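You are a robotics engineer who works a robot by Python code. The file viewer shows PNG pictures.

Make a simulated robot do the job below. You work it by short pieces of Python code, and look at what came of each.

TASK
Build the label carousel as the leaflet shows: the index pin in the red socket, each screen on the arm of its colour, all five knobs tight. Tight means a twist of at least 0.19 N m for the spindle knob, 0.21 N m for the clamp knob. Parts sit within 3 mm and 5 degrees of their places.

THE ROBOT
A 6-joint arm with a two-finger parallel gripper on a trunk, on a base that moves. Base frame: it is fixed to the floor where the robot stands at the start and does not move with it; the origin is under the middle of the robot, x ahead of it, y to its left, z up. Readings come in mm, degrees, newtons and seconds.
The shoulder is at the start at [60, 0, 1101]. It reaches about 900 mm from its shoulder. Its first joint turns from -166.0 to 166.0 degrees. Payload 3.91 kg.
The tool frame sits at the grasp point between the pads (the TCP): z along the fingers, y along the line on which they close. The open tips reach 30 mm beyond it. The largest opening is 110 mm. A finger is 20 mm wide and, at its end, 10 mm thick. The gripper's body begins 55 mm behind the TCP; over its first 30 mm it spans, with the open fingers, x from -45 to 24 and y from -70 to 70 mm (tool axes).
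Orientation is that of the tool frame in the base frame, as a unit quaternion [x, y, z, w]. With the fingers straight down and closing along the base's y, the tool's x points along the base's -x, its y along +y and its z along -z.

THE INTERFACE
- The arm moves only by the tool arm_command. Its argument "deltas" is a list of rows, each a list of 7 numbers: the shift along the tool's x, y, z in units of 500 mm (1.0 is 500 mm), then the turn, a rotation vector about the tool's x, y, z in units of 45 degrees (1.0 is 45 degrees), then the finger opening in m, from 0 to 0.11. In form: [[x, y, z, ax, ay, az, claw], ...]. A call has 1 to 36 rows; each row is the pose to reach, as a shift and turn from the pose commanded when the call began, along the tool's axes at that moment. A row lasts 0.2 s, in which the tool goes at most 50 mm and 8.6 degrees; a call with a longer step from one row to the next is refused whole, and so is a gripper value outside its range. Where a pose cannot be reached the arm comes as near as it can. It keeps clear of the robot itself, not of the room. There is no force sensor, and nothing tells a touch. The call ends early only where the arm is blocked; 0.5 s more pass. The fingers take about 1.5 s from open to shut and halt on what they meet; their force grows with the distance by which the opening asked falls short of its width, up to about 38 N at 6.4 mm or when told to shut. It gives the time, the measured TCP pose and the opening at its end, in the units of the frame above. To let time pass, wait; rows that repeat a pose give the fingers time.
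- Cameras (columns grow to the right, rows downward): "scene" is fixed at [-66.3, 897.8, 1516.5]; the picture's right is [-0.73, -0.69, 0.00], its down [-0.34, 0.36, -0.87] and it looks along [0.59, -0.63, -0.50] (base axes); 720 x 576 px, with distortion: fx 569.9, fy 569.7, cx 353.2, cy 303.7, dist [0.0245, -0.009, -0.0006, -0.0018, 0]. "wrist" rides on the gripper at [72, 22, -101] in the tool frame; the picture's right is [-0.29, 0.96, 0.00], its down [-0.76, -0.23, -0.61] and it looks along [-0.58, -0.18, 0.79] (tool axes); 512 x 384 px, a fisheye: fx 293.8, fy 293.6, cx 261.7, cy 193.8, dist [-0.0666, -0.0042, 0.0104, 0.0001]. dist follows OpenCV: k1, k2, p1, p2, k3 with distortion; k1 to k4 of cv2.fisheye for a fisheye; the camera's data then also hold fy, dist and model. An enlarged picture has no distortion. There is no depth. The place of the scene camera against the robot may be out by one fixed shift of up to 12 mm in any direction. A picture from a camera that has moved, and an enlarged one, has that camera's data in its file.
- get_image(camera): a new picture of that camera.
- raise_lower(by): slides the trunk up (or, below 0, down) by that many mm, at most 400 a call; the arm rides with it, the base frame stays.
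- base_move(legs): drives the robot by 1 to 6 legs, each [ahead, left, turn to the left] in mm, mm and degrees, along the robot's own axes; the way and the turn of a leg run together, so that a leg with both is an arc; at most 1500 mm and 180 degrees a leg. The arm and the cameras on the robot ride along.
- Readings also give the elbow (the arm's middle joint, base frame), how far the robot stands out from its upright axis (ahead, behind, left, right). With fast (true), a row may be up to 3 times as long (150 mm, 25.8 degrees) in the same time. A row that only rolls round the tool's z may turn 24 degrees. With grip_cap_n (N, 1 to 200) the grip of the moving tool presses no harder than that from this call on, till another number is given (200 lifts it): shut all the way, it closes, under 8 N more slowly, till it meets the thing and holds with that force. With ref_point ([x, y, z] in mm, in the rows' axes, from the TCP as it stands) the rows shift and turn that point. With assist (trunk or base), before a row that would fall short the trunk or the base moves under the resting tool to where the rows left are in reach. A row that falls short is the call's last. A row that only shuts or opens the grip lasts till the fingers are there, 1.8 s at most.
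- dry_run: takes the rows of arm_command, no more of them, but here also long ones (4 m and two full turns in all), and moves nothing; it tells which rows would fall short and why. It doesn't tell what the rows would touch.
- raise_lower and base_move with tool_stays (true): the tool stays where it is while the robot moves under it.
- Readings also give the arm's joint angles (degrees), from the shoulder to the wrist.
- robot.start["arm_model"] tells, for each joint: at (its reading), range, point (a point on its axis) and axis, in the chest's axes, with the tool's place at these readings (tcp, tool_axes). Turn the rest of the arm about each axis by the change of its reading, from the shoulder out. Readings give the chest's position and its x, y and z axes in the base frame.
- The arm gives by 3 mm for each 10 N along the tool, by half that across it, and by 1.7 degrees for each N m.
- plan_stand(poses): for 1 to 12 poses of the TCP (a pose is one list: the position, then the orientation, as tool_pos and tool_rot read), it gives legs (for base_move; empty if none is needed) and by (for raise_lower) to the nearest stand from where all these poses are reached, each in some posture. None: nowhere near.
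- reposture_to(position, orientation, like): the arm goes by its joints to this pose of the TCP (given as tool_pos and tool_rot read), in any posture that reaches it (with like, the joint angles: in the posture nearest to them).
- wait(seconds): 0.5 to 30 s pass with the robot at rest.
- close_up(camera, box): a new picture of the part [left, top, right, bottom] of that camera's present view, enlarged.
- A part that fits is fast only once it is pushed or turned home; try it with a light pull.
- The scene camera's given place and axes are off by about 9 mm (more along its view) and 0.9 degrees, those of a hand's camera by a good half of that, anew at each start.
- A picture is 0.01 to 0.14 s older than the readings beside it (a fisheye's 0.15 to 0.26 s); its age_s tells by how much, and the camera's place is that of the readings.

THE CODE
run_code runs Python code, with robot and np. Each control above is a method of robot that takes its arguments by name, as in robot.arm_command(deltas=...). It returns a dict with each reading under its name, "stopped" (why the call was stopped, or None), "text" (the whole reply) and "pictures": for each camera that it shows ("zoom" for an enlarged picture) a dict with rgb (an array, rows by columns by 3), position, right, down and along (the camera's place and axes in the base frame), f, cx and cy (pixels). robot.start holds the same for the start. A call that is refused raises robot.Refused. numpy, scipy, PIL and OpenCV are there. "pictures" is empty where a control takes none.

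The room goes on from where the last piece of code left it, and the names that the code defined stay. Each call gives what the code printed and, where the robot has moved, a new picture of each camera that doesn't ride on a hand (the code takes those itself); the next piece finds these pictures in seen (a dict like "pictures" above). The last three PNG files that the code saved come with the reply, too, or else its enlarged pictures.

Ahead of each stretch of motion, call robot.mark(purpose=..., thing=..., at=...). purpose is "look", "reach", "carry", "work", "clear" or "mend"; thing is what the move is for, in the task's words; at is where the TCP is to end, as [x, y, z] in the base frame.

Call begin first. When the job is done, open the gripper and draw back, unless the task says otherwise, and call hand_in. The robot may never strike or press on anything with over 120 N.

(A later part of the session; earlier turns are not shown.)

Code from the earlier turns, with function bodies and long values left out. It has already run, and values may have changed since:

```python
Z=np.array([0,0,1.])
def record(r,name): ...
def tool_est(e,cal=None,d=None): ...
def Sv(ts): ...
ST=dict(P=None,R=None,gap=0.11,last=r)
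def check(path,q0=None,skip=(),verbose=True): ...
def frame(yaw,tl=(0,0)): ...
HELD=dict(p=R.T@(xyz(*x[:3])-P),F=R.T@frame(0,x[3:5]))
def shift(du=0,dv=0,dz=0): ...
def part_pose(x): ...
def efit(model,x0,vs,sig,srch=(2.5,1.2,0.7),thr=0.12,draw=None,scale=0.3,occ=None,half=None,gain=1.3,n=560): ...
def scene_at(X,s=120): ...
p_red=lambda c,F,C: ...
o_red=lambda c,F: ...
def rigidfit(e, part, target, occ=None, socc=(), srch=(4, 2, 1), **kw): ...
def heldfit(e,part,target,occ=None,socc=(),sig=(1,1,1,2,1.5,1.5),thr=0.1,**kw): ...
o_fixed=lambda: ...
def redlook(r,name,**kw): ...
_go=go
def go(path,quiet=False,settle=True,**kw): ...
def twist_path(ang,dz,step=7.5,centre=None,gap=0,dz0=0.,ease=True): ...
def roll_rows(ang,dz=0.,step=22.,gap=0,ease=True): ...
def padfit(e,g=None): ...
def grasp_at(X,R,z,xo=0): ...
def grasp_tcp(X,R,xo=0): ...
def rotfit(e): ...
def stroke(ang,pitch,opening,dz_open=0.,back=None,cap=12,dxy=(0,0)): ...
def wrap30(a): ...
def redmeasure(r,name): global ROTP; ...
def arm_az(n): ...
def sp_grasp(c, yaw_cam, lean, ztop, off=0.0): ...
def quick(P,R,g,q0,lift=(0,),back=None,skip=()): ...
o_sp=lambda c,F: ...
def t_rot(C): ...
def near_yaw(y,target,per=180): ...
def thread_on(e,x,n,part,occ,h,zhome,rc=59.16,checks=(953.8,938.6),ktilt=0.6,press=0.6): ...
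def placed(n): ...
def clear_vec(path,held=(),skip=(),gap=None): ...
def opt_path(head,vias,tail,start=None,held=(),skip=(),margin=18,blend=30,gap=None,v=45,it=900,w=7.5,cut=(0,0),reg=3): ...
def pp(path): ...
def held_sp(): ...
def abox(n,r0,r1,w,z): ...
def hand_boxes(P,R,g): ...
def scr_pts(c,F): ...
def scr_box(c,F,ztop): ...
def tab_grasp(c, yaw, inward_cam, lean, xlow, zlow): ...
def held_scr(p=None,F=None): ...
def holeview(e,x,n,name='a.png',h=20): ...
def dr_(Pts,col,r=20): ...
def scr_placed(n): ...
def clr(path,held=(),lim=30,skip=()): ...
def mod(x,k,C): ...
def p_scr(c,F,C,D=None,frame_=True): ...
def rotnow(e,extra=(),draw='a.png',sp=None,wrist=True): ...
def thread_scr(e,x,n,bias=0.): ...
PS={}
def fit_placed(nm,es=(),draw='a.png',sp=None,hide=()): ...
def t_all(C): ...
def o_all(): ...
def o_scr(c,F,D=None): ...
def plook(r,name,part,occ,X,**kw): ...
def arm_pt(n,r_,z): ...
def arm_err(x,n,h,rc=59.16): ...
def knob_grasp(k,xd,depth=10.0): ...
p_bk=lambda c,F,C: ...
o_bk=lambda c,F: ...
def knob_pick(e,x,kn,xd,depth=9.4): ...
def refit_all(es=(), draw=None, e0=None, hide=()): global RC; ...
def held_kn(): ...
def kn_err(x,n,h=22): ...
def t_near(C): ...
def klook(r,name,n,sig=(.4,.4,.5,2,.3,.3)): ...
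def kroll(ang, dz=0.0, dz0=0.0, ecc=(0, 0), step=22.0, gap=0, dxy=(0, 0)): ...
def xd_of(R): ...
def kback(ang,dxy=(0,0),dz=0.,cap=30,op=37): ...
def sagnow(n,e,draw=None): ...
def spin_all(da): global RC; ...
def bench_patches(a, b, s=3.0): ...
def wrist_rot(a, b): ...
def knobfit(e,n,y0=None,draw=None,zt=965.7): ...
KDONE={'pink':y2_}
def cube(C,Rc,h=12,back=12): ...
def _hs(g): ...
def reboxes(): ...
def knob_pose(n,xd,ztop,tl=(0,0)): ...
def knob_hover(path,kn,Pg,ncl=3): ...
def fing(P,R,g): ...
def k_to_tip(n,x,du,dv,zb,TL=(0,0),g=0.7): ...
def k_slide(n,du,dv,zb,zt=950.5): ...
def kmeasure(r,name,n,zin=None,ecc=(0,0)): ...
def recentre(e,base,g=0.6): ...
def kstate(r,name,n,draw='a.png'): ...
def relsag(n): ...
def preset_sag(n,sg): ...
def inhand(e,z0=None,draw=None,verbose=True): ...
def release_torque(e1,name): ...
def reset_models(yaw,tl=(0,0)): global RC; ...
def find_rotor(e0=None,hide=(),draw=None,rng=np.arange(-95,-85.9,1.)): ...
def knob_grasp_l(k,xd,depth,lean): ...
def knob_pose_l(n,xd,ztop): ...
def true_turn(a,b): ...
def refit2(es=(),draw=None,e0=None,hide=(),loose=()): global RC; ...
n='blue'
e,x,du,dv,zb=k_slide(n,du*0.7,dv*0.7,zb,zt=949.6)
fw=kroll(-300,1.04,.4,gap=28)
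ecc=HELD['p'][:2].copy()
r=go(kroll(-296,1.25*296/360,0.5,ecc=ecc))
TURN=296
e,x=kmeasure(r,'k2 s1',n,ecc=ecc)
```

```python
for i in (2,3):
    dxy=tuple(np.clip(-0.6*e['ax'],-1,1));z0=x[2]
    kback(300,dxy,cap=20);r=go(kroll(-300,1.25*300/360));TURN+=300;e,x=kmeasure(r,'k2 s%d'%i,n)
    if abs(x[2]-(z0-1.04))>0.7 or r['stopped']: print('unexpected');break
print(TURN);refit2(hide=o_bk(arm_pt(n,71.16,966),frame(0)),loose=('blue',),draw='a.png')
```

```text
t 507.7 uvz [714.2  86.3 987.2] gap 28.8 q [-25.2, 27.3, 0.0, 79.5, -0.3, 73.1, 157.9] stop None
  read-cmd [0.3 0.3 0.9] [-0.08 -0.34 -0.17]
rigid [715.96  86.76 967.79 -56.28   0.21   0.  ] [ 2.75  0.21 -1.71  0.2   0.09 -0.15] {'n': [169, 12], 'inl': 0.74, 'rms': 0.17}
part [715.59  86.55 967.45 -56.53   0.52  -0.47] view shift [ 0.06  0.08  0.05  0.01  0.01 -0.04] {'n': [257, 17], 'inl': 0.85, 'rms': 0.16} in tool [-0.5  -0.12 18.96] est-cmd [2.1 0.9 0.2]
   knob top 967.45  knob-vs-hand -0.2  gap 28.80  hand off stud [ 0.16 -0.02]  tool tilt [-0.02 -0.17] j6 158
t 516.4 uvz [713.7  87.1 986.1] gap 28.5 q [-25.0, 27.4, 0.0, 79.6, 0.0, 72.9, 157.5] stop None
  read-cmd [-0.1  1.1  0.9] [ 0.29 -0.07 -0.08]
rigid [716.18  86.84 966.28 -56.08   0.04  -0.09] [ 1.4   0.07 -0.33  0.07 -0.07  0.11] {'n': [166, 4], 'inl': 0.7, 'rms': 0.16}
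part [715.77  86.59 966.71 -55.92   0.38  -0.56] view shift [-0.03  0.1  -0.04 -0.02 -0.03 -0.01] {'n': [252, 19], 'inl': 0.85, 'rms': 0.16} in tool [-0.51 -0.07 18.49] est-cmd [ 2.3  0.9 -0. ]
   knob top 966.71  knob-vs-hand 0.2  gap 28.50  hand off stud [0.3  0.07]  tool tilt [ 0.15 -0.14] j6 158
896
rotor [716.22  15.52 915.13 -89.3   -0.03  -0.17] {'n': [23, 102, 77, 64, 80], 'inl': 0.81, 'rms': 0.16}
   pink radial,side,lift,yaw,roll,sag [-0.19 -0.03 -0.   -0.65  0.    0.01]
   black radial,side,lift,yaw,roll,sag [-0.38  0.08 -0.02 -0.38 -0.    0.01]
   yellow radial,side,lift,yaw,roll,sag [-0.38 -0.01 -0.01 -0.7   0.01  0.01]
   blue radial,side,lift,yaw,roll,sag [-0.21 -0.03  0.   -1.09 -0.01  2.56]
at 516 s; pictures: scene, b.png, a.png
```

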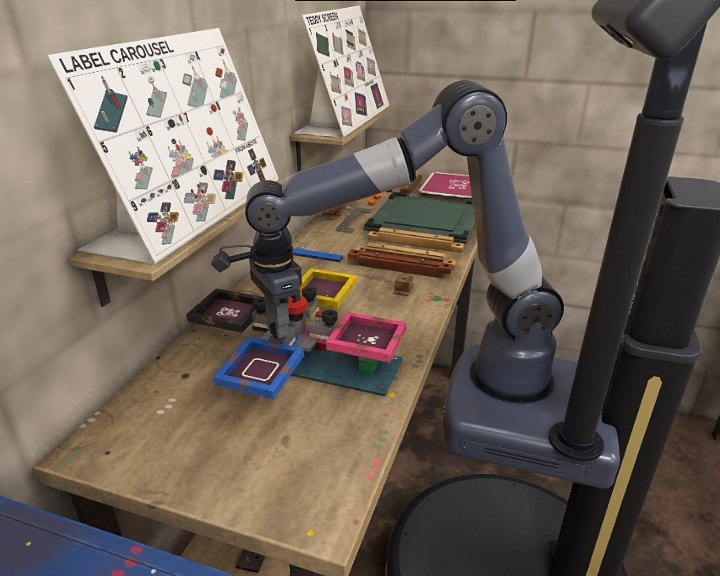

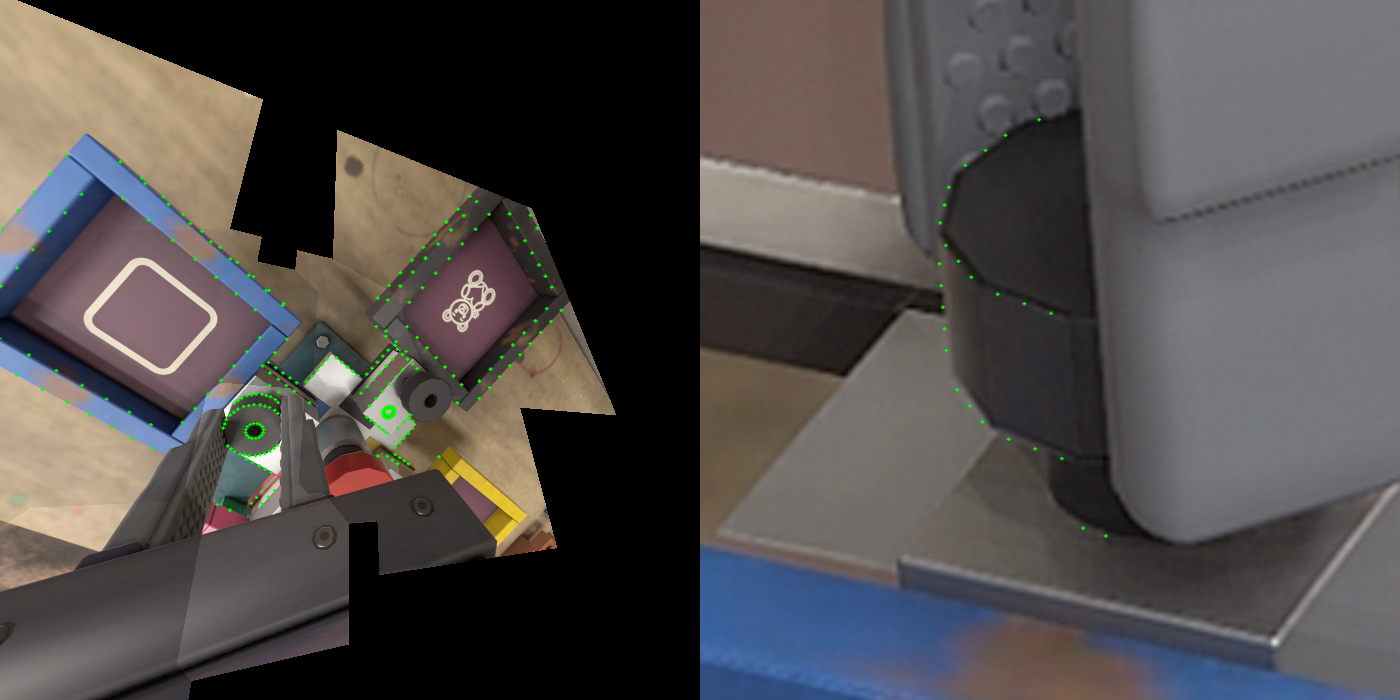

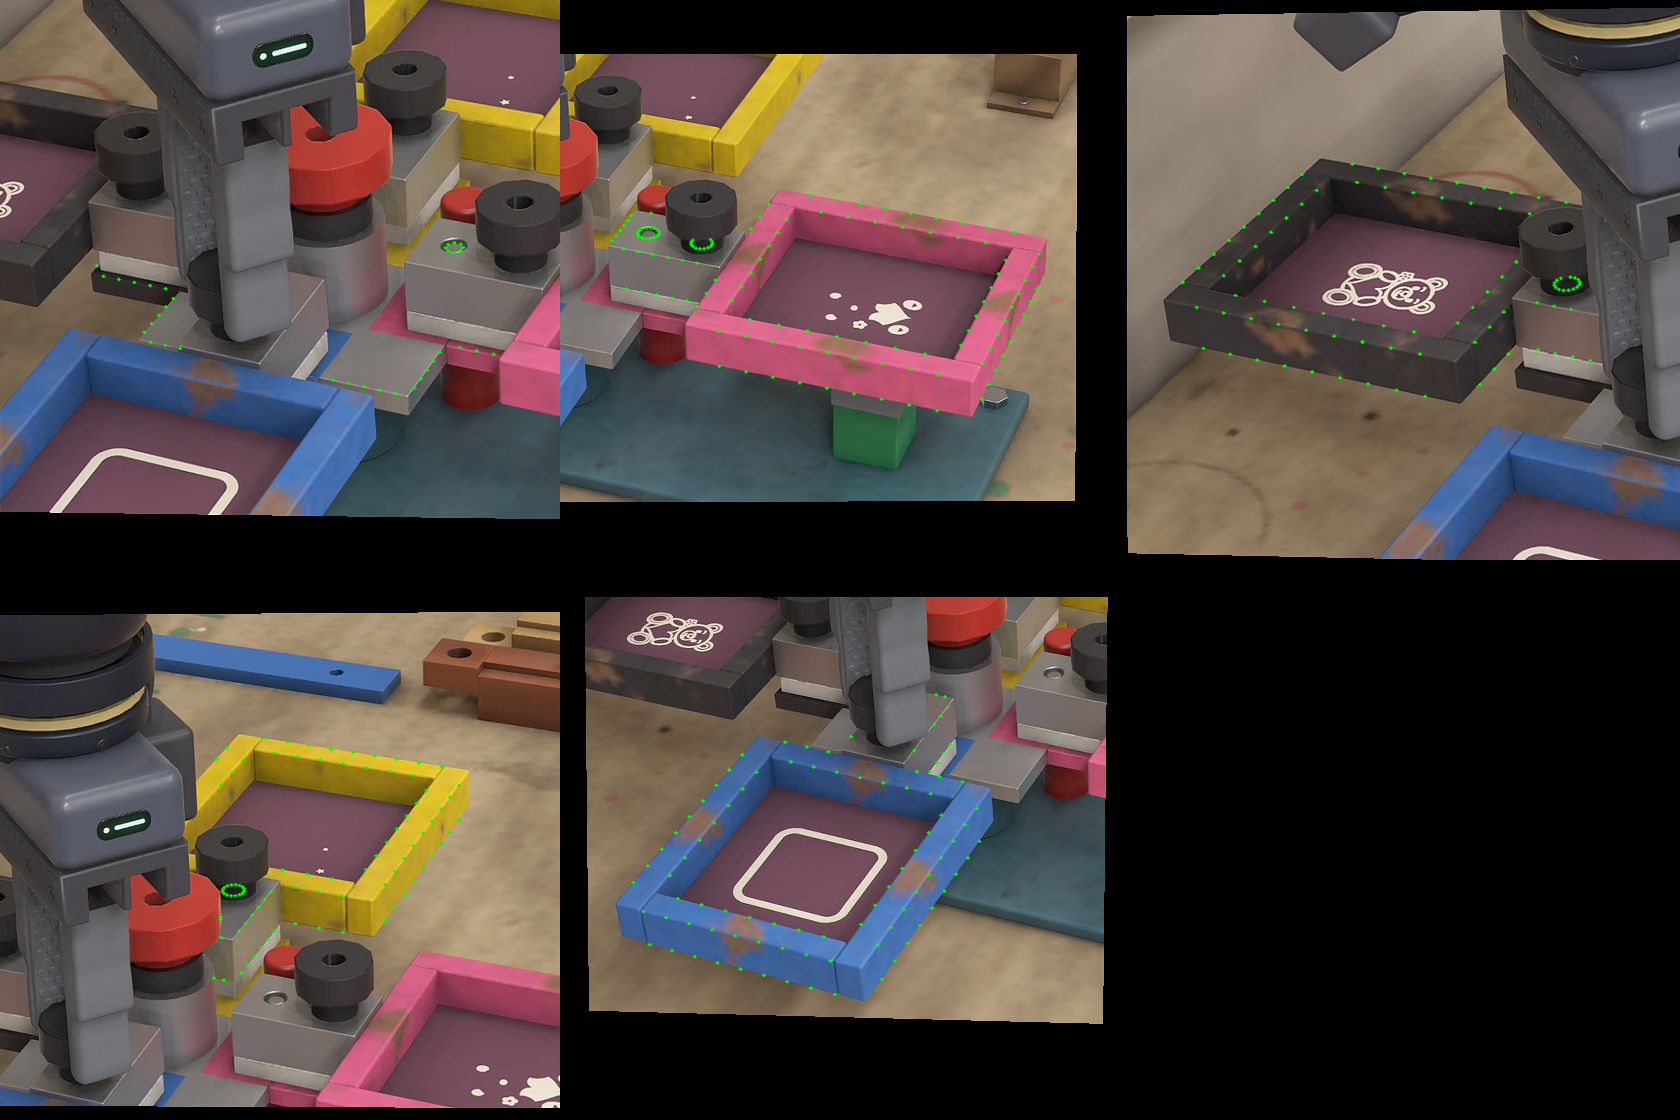

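```python
dxy=tuple(np.clip(-0.6*e['ax'],-1,1))
kback(300,dxy,cap=30);r=go(kroll(-300,1.25*300/360));TURN+=300
e=record(r,'k2 s4');e['sp']=scene_at(arm_pt(n,71.16,960));kb=o_bk(arm_pt(n,71.16,966),frame(0))
PS0={k:v.copy() for k,v in PS.items()};res=[]
sp=Sv(scene_at(arm_pt(n,114,933),124));hb=hand_boxes(*tool_est(e),e['gap'])+kb
for sg in np.arange(0,2.8,.4):
    PS[n]=PS0[n].copy();preset_sag(n,sg)
    y,o=efit(lambda x,j,C:p_scr(*part_pose(x),C),PS[n],[sp],[.15,.15,.15,.4,.15,.15],occ=o_scr(*part_pose(PS[n]))+hb,thr=.08,srch=(.8,));res.append((sum(o['n']),round(sg,1)))
print(res);PS[n]=PS0[n].copy();preset_sag(n,max(res)[1])
refit2(hide=kb,loose=('blue',),draw='a.png');print(relsag(n),relsag(n)/0.00947)
e,x=kmeasure(r,'k2 s4',n)
```

```text
t 524.7 uvz [713.   86.4 986.1] gap 27.6 q [-25.2, 27.3, 0.0, 79.7, -0.3, 72.8, 157.8] stop None
  read-cmd [-0.6  0.5  1.9] [-0.15 -0.24 -0.24]
[(33, np.float64(0.0)), (44, np.float64(0.4)), (41, np.float64(0.8)), (46, np.float64(1.2)), (65, np.float64(1.6)), (86, np.float64(2.0)), (84, np.float64(2.4))]
rotor [716.07  15.55 915.09 -89.28  -0.16  -0.06] {'n': [26, 104, 78, 71, 85], 'inl': 0.84, 'rms': 0.17}
   pink radial,side,lift,yaw,roll,sag [-0.15 -0.03 -0.   -0.68  0.    0.01]
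   black radial,side,lift,yaw,roll,sag [-0.39  0.1  -0.02 -0.4  -0.01  0.01]
   yellow radial,side,lift,yaw,roll,sag [-0.39 -0.06 -0.01 -0.71  0.01  0.01]
   blue radial,side,lift,yaw,roll,sag [-0.16 -0.03 -0.   -1.03 -0.    2.28]
2.2771178975566047 240.45595539140496
rigid [714.98  86.75 966.46 -56.12   0.03   0.06] [ 1.88  0.26 -0.86  0.    0.07  0.09] {'n': [168, 10], 'inl': 0.74, 'rms': 0.17}
part [715.25  87.02 965.97 -56.2    0.12  -0.32] view shift [-0.08 -0.21  0.07  0.06  0.02  0.06] {'n': [247, 23], 'inl': 0.86, 'rms': 0.15} in tool [ 0.57 -0.04 19.04] est-cmd [1.3 0.7 0.8]
   knob top 965.97  knob-vs-hand -0.1  gap 27.60  hand off stud [-0.21 -0.29]  tool tilt [-0.19 -0.12] j6 158
at 525 s; pictures: scene, a.png, b.png
```

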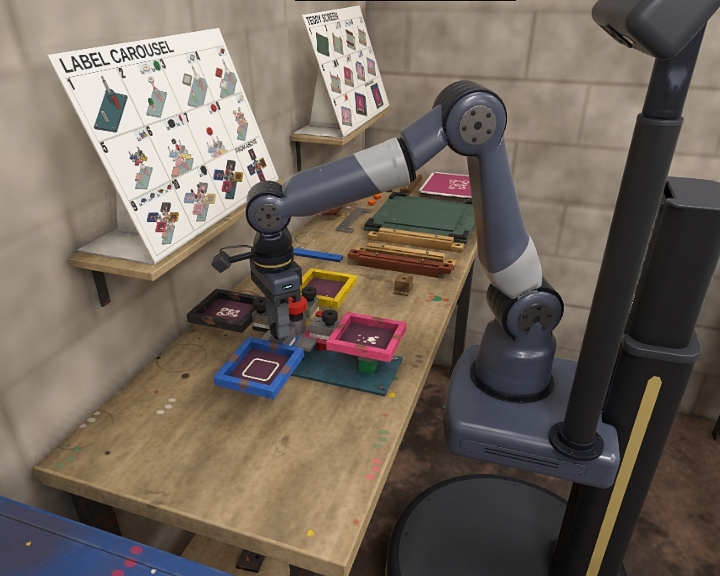

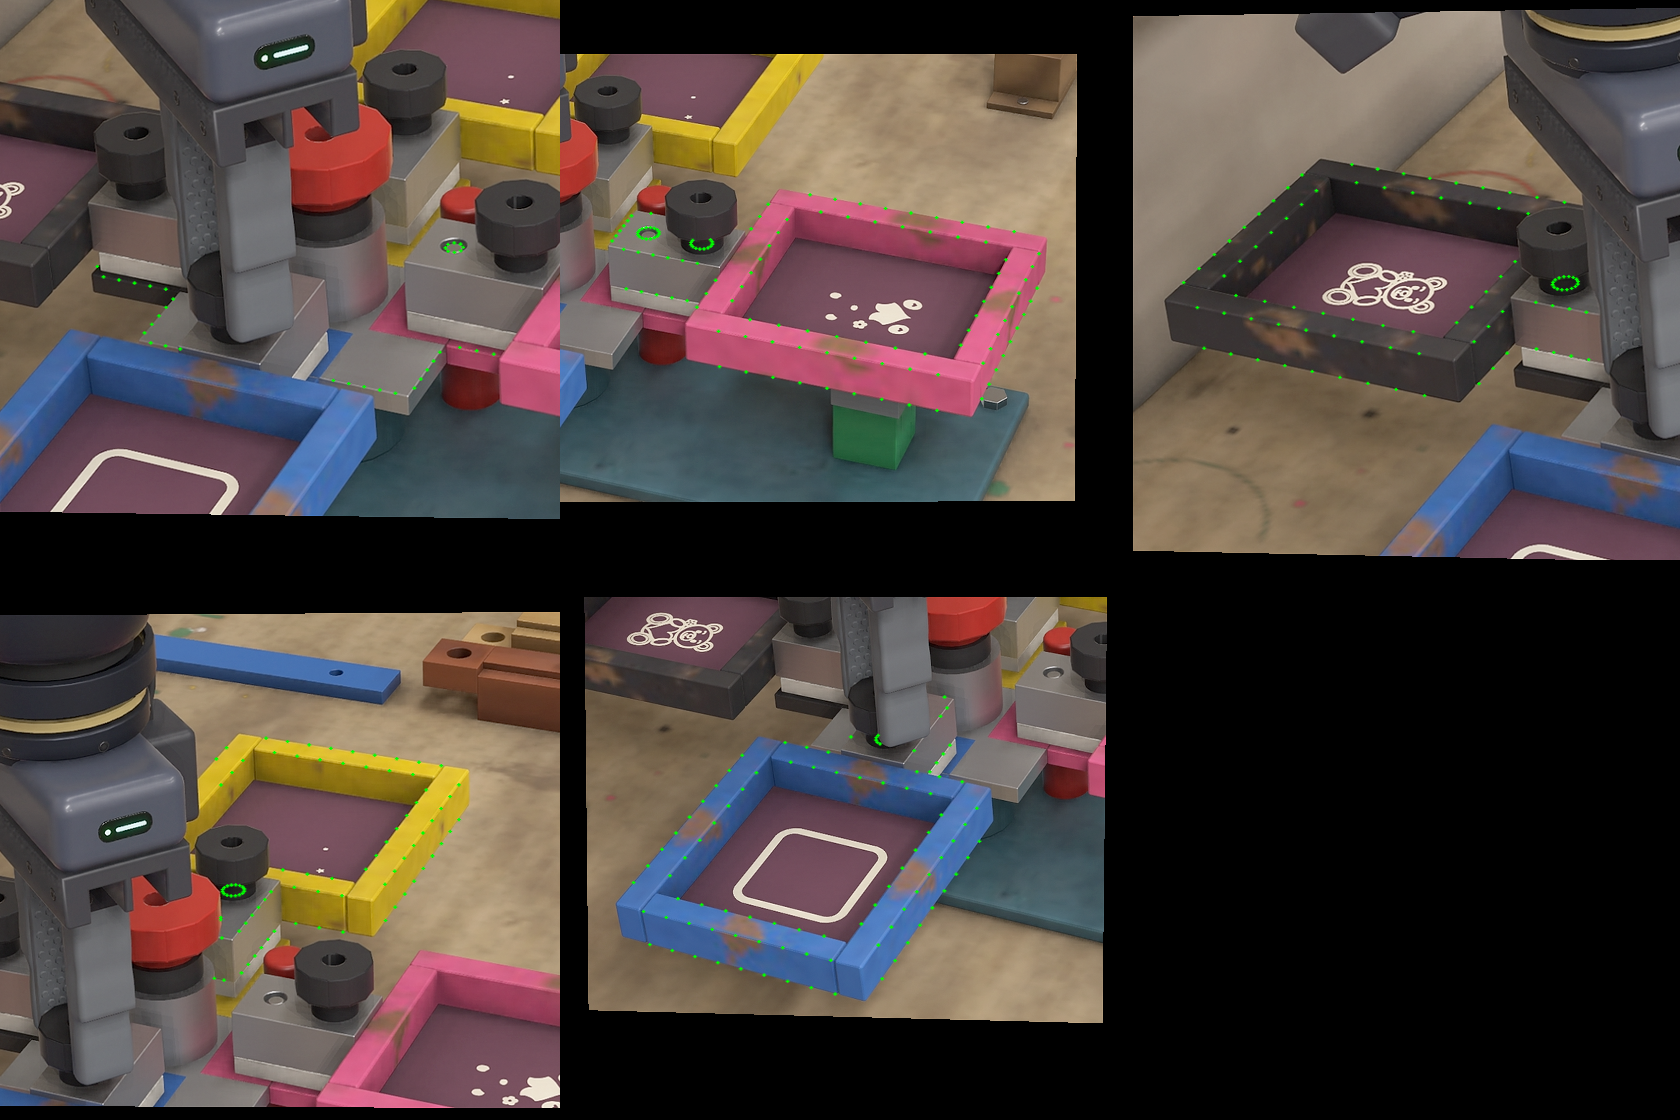

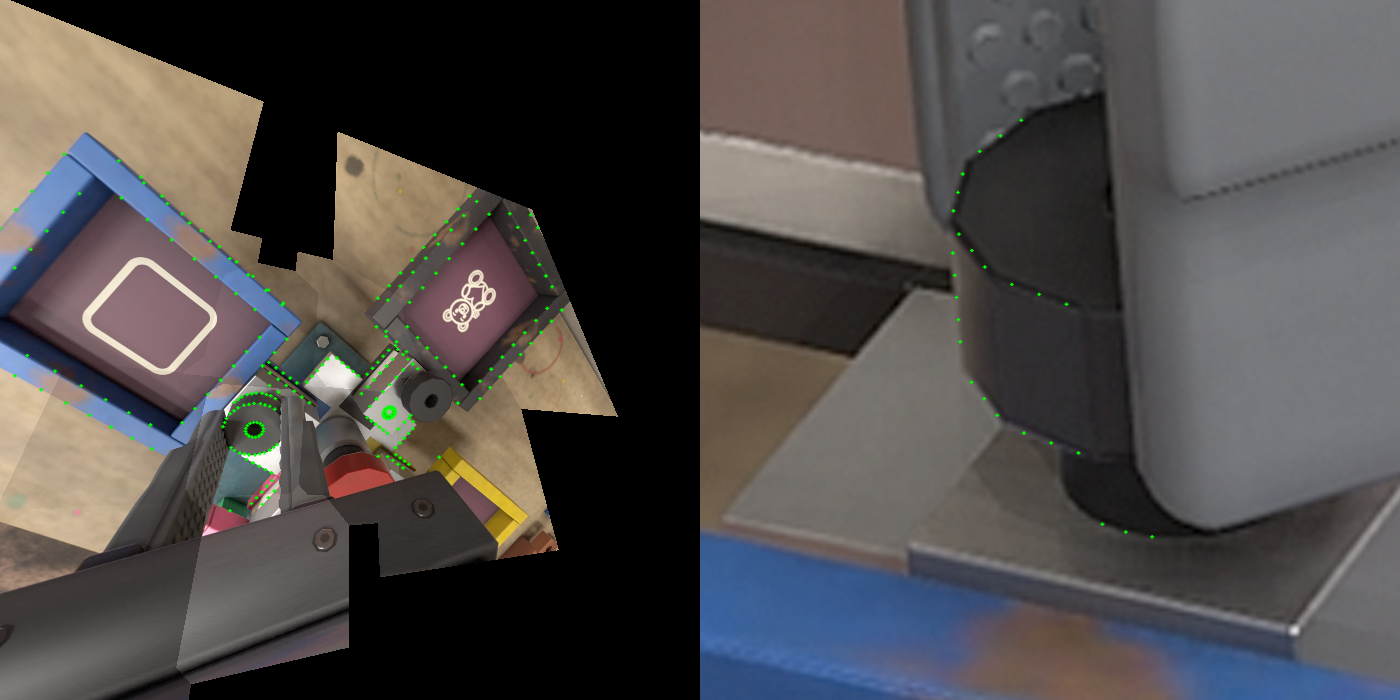

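```python
e4=e;dxy=tuple(np.clip(-0.6*e['ax'],-1,1))
kback(300,dxy,dz=0.6,cap=200);r=go(kroll(-236,1.25*236/360));TURN+=236
preset_sag(n,0.1)
e=record(r,'k2 s5');e['sp']=scene_at(arm_pt(n,71.16,960));kb=o_bk(arm_pt(n,71.16,966),frame(0))
refit2(hide=kb,loose=('blue',),draw='a.png');print(relsag(n),relsag(n)/0.00947)
e,x=kmeasure(r,'k2 s5',n,zin=18.3);y=inhand(e);e5=e
```

```text
t 532.5 uvz [714.2  85.8 982.2] gap 28.6 q [-25.0, 27.5, 0.0, 79.9, 0.1, 72.5, 93.6] stop None
  read-cmd [ 0.5 -0.3 -0.6] [ 0.23 -0.08 -0.26]
rotor [716.27  15.7  915.09 -88.76  -0.05  -0.02] {'n': [26, 105, 87, 55, 82], 'inl': 0.83, 'rms': 0.17}
   pink radial,side,lift,yaw,roll,sag [-0.13 -0.01 -0.   -0.73  0.    0.01]
   black radial,side,lift,yaw,roll,sag [-0.39  0.16 -0.03 -0.55 -0.    0.  ]
   yellow radial,side,lift,yaw,roll,sag [-0.36 -0.03 -0.01 -0.91  0.    0.01]
   blue radial,side,lift,yaw,roll,sag [-0.16 -0.08  0.   -0.99 -0.01  0.01]
0.010251482080817421 1.0825218670345746
rigid [715.29  86.36 964.4    8.08   0.13   0.02] [ 0.5   0.25 -0.85  0.12  0.07  0.18] {'n': [152, 47], 'inl': 0.81, 'rms': 0.21}
part [714.94  86.69 965.09   6.94   0.63  -0.19] view shift [ 0.01  0.04 -0.3  -0.03  0.05  0.01] {'n': [207, 58], 'inl': 0.87, 'rms': 0.16} in tool [ 0.41 -0.21 17.31] est-cmd [ 1.6  0.2 -0.4]
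   knob top 965.09  knob-vs-hand -1.2  gap 28.60  hand off stud [ 0.56 -0.47]  tool tilt [0.17 0.11] j6 94
   k2 s5: in hand [ 0.2  -0.35 17.79] lag -1.5 [(24, np.float64(-1.6)), (25, np.float64(-1.5)), (23, np.float64(-1.5)), (23, np.float64(-1.0)), (13, np.float64(11.9))]
at 533 s; pictures: scene, a.png, b.png
```

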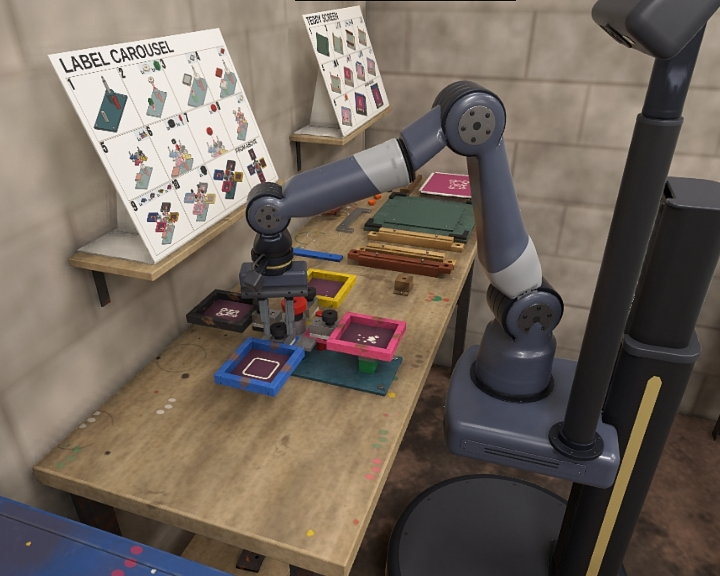

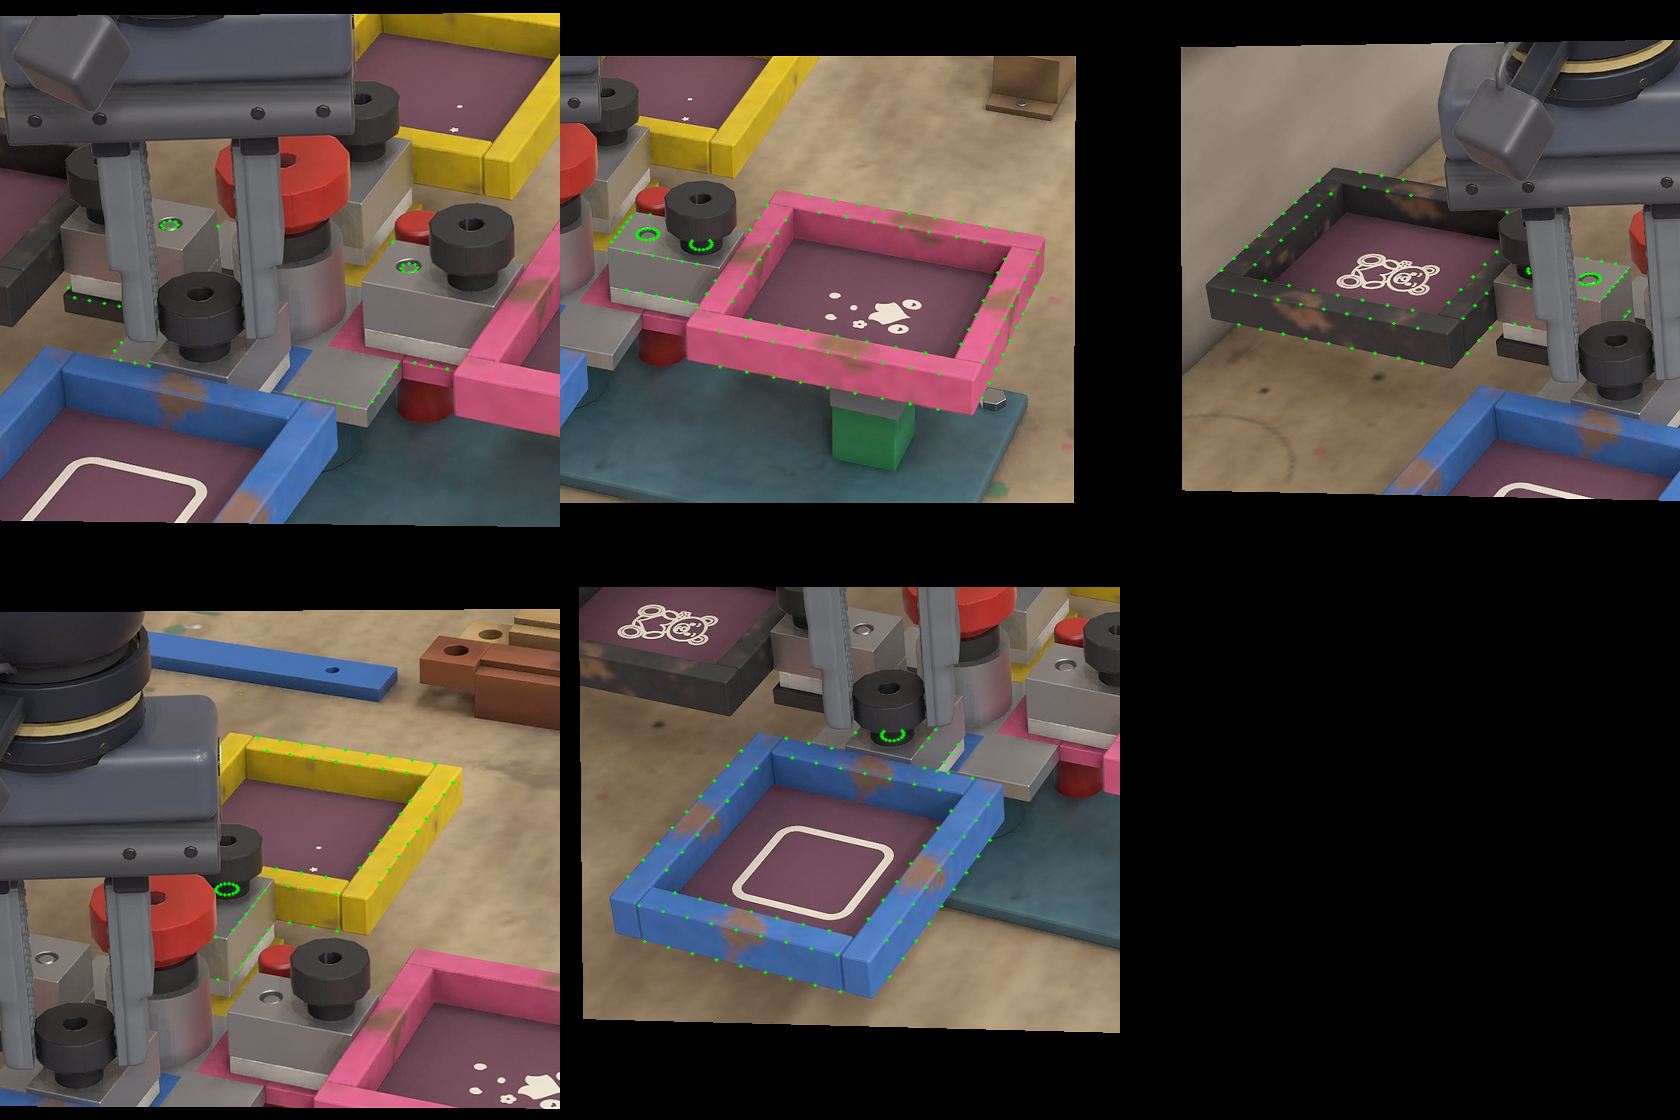

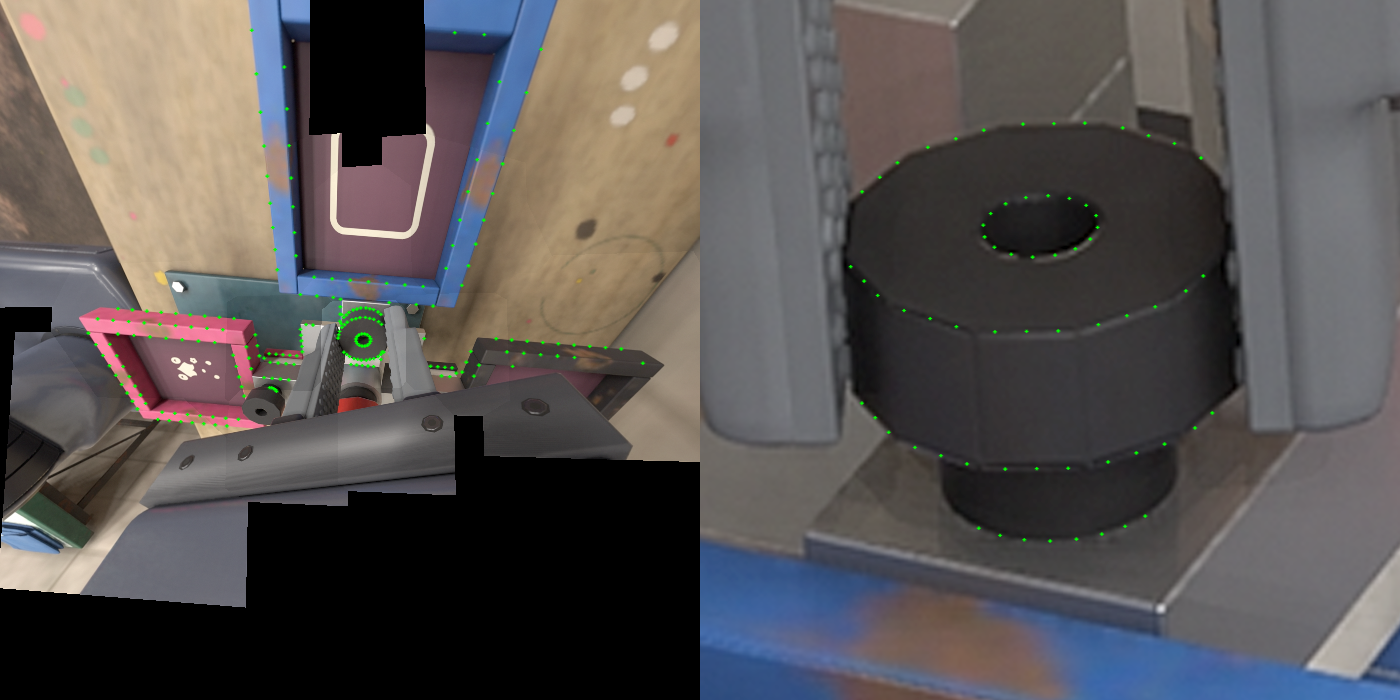

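```python
r=go(kroll(-40,1.25*35/360,step=8));TURN+=40
e=record(r,'k2 s6');e['sp']=scene_at(arm_pt(n,71.16,960));e6=e
KDONE[n]=None
find_rotor(e,hide=kb);refit2(hide=kb,draw='a.png');y=inhand(e,17.8,draw='b.png');print(TURN,r['finger_gap'])
print(rigidfit(e6,None,t_near,socc=o_all()+kb,thr=.08))
for a,cm in ((e5,-40),(e4,24)):
    try: print(a['name'],true_turn(a,e6),'cmd',cm)
    except Exception as ex: print(ex)
```

```text
t 534.2 uvz [715.5  88.7 984.2] gap 28.9 q [-25.1, 27.4, 0.0, 79.9, -0.2, 72.0, 133.2] stop None
  read-cmd [1.7 2.6 1.6] [ 0.39 -0.43  0.39]
[(94, -95), (101, -94), (135, -93), (220, -92), (251, -91), (135, -90), (104, -89), (76, -88), (77, -87), (74, -86)]
rotor [716.05  15.43 915.22 -90.98  -0.17  -0.36] {'n': [26, 87, 73, 48, 82], 'inl': 0.85, 'rms': 0.16}
   pink radial,side,lift,yaw,roll,sag [-0.17  0.02 -0.02 -0.53 -0.59  0.04]
   black radial,side,lift,yaw,roll,sag [-0.31  0.01 -0.28 -0.54  0.31  0.1 ]
   yellow radial,side,lift,yaw,roll,sag [-0.25 -0.05 -0.41 -0.47  0.08  0.62]
   blue radial,side,lift,yaw,roll,sag [-0.31 -0.    0.33 -0.89 -0.07 -0.41]
rotor [716.06  15.46 915.13 -90.86   0.23  -0.33] {'n': [21, 106, 72, 62, 83], 'inl': 0.85, 'rms': 0.17}
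   pink radial,side,lift,yaw,roll,sag [-0.09  0.02  0.   -0.71  0.    0.01]
   black radial,side,lift,yaw,roll,sag [-0.49  0.05 -0.02 -0.57 -0.01  0.01]
   yellow radial,side,lift,yaw,roll,sag [-0.35 -0.05 -0.01 -0.89  0.    0.01]
   blue radial,side,lift,yaw,roll,sag [-0.3  -0.04  0.01 -1.06 -0.01 -0.  ]
   k2 s6: in hand [-1.83 -0.33 18.24] lag 6.8 [(16, np.float64(13.2)), (14, np.float64(-5.0)), (26, np.float64(6.8)), (25, np.float64(6.8)), (25, np.float64(6.7))]
1472 28.9
(array([ 1.12, -0.3 , -0.65, -0.02,  0.18,  0.37]), {'n': [172, 0], 'inl': 0.85, 'rms': 0.17})
   hand moved [1.94 1.15 0.32] turn [  0.32  -0.34 -39.44] n 129 med res mm 0.03
k2 s5 -39.435249411975015 cmd -40
   hand moved [ 2.68  0.87 -2.26] turn [ 0.26 -0.21 24.74] n 94 med res mm 0.02
k2 s4 24.736250962230997 cmd 24
at 534 s; pictures: scene, a.png, b.png
```

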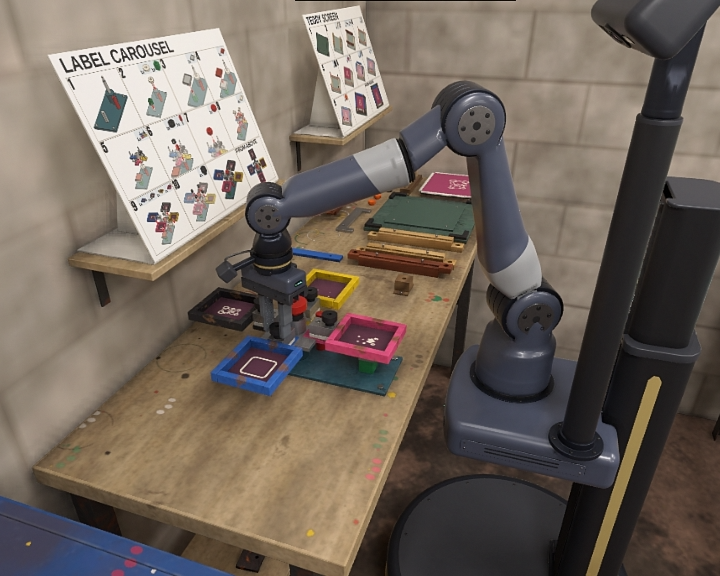

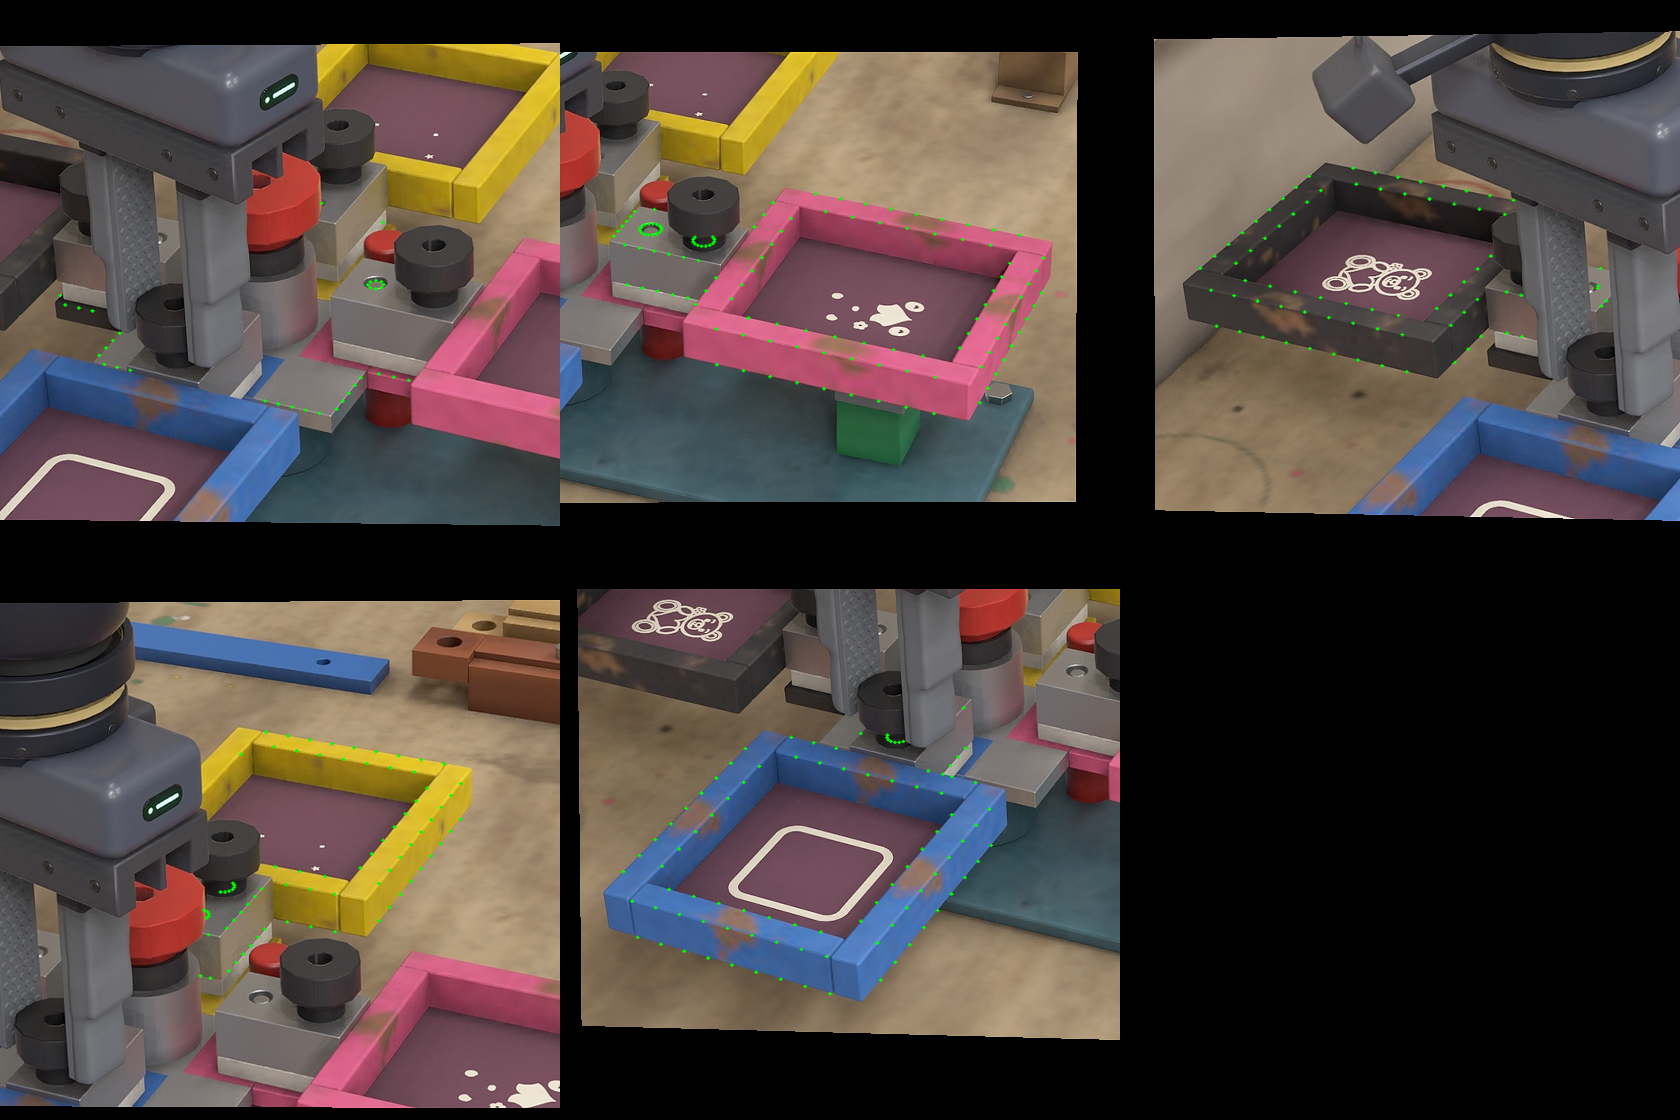

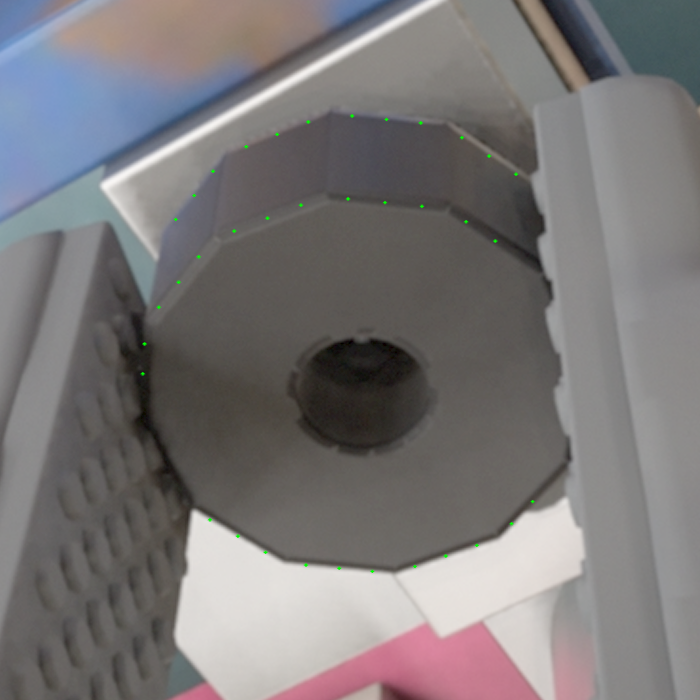

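```python
_go(kroll(2.6,0,0,step=1.4),quiet=True)
r=_go([(ST['P'],ST['R'],40)])
e=record(r,'k2 released');e['sp']=scene_at(arm_pt(n,71.16,960))
find_rotor(e);refit2(draw='a.png');y=knobfit(e,n,draw='b.png')
print('e6->released',true_turn(e6,e),'(cmd +2.6)');print('loaded knob vs rotor',wrap30(xd_of(tool_est(e6)[1])-105+6.8+90.86))
print({k:np.round(v,2) for k,v in PS.items()})
```

```text
t 535.6 uvz [713.6  86.2 983.2] gap 39.8 q [-25.1, 27.4, 0.0, 80.0, -0.1, 72.4, 130.9] stop None
  read-cmd [-0.1  0.1  0.6] [ 0.05 -0.13  0.22]
[(78, -95), (80, -94), (101, -93), (103, -92), (132, -91), (231, -90), (271, -89), (200, -88), (119, -87), (101, -86)]
rotor [715.97  15.37 915.25 -88.99  -0.43  -0.  ] {'n': [27, 101, 83, 60, 81], 'inl': 0.86, 'rms': 0.16}
   pink radial,side,lift,yaw,roll,sag [-0.08  0.02  0.15 -0.58 -0.42  0.11]
   black radial,side,lift,yaw,roll,sag [-0.38 -0.   -0.2  -0.56  0.32  0.01]
   yellow radial,side,lift,yaw,roll,sag [-0.2  -0.07 -0.38 -0.51  0.36  0.51]
   blue radial,side,lift,yaw,roll,sag [-0.32  0.    0.33 -0.88 -0.1  -0.46]
rotor [715.98  15.36 915.15 -88.85  -0.01  -0.01] {'n': [24, 104, 83, 62, 79], 'inl': 0.86, 'rms': 0.17}
   pink radial,side,lift,yaw,roll,sag [-0.12  0.05  0.01 -0.76 -0.    0.01]
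   black radial,side,lift,yaw,roll,sag [-0.48  0.05 -0.01 -0.62 -0.01  0.01]
   yellow radial,side,lift,yaw,roll,sag [-0.25 -0.11 -0.01 -0.86  0.    0.01]
   blue radial,side,lift,yaw,roll,sag [-0.31 -0.04  0.01 -1.08 -0.01 -0.  ]
   knob [714.75  86.55 965.36 -21.73   0.07   0.04] in tool [-0.45 -0.19 17.65] vs hand 7.6 vs rotor 7.1 {'n': [187, 0], 'inl': 0.87, 'rms': 0.15}
   hand moved [-2.34 -0.76  0.3 ] turn [-0.23  0.24  2.02] n 186 med res mm 0.01
e6->released 2.0199859395521615 (cmd +2.6)
loaded knob vs rotor 6.43152104642958
{'pink': array([ 656.95,   14.13,  943.15, -179.61,   -0.01,   -0.02]), 'black': array([774.64,  16.58, 943.16,   0.53,  -0.01,  -0.01]), 'yellow': array([717.04, -43.55, 943.15, -89.71,  -0.  ,  -0.02]), 'blue': array([714.83,  74.2 , 943.15,  90.07,  -0.  ,  -0.02])}
at 536 s; pictures: scene, a.png, b.png
```

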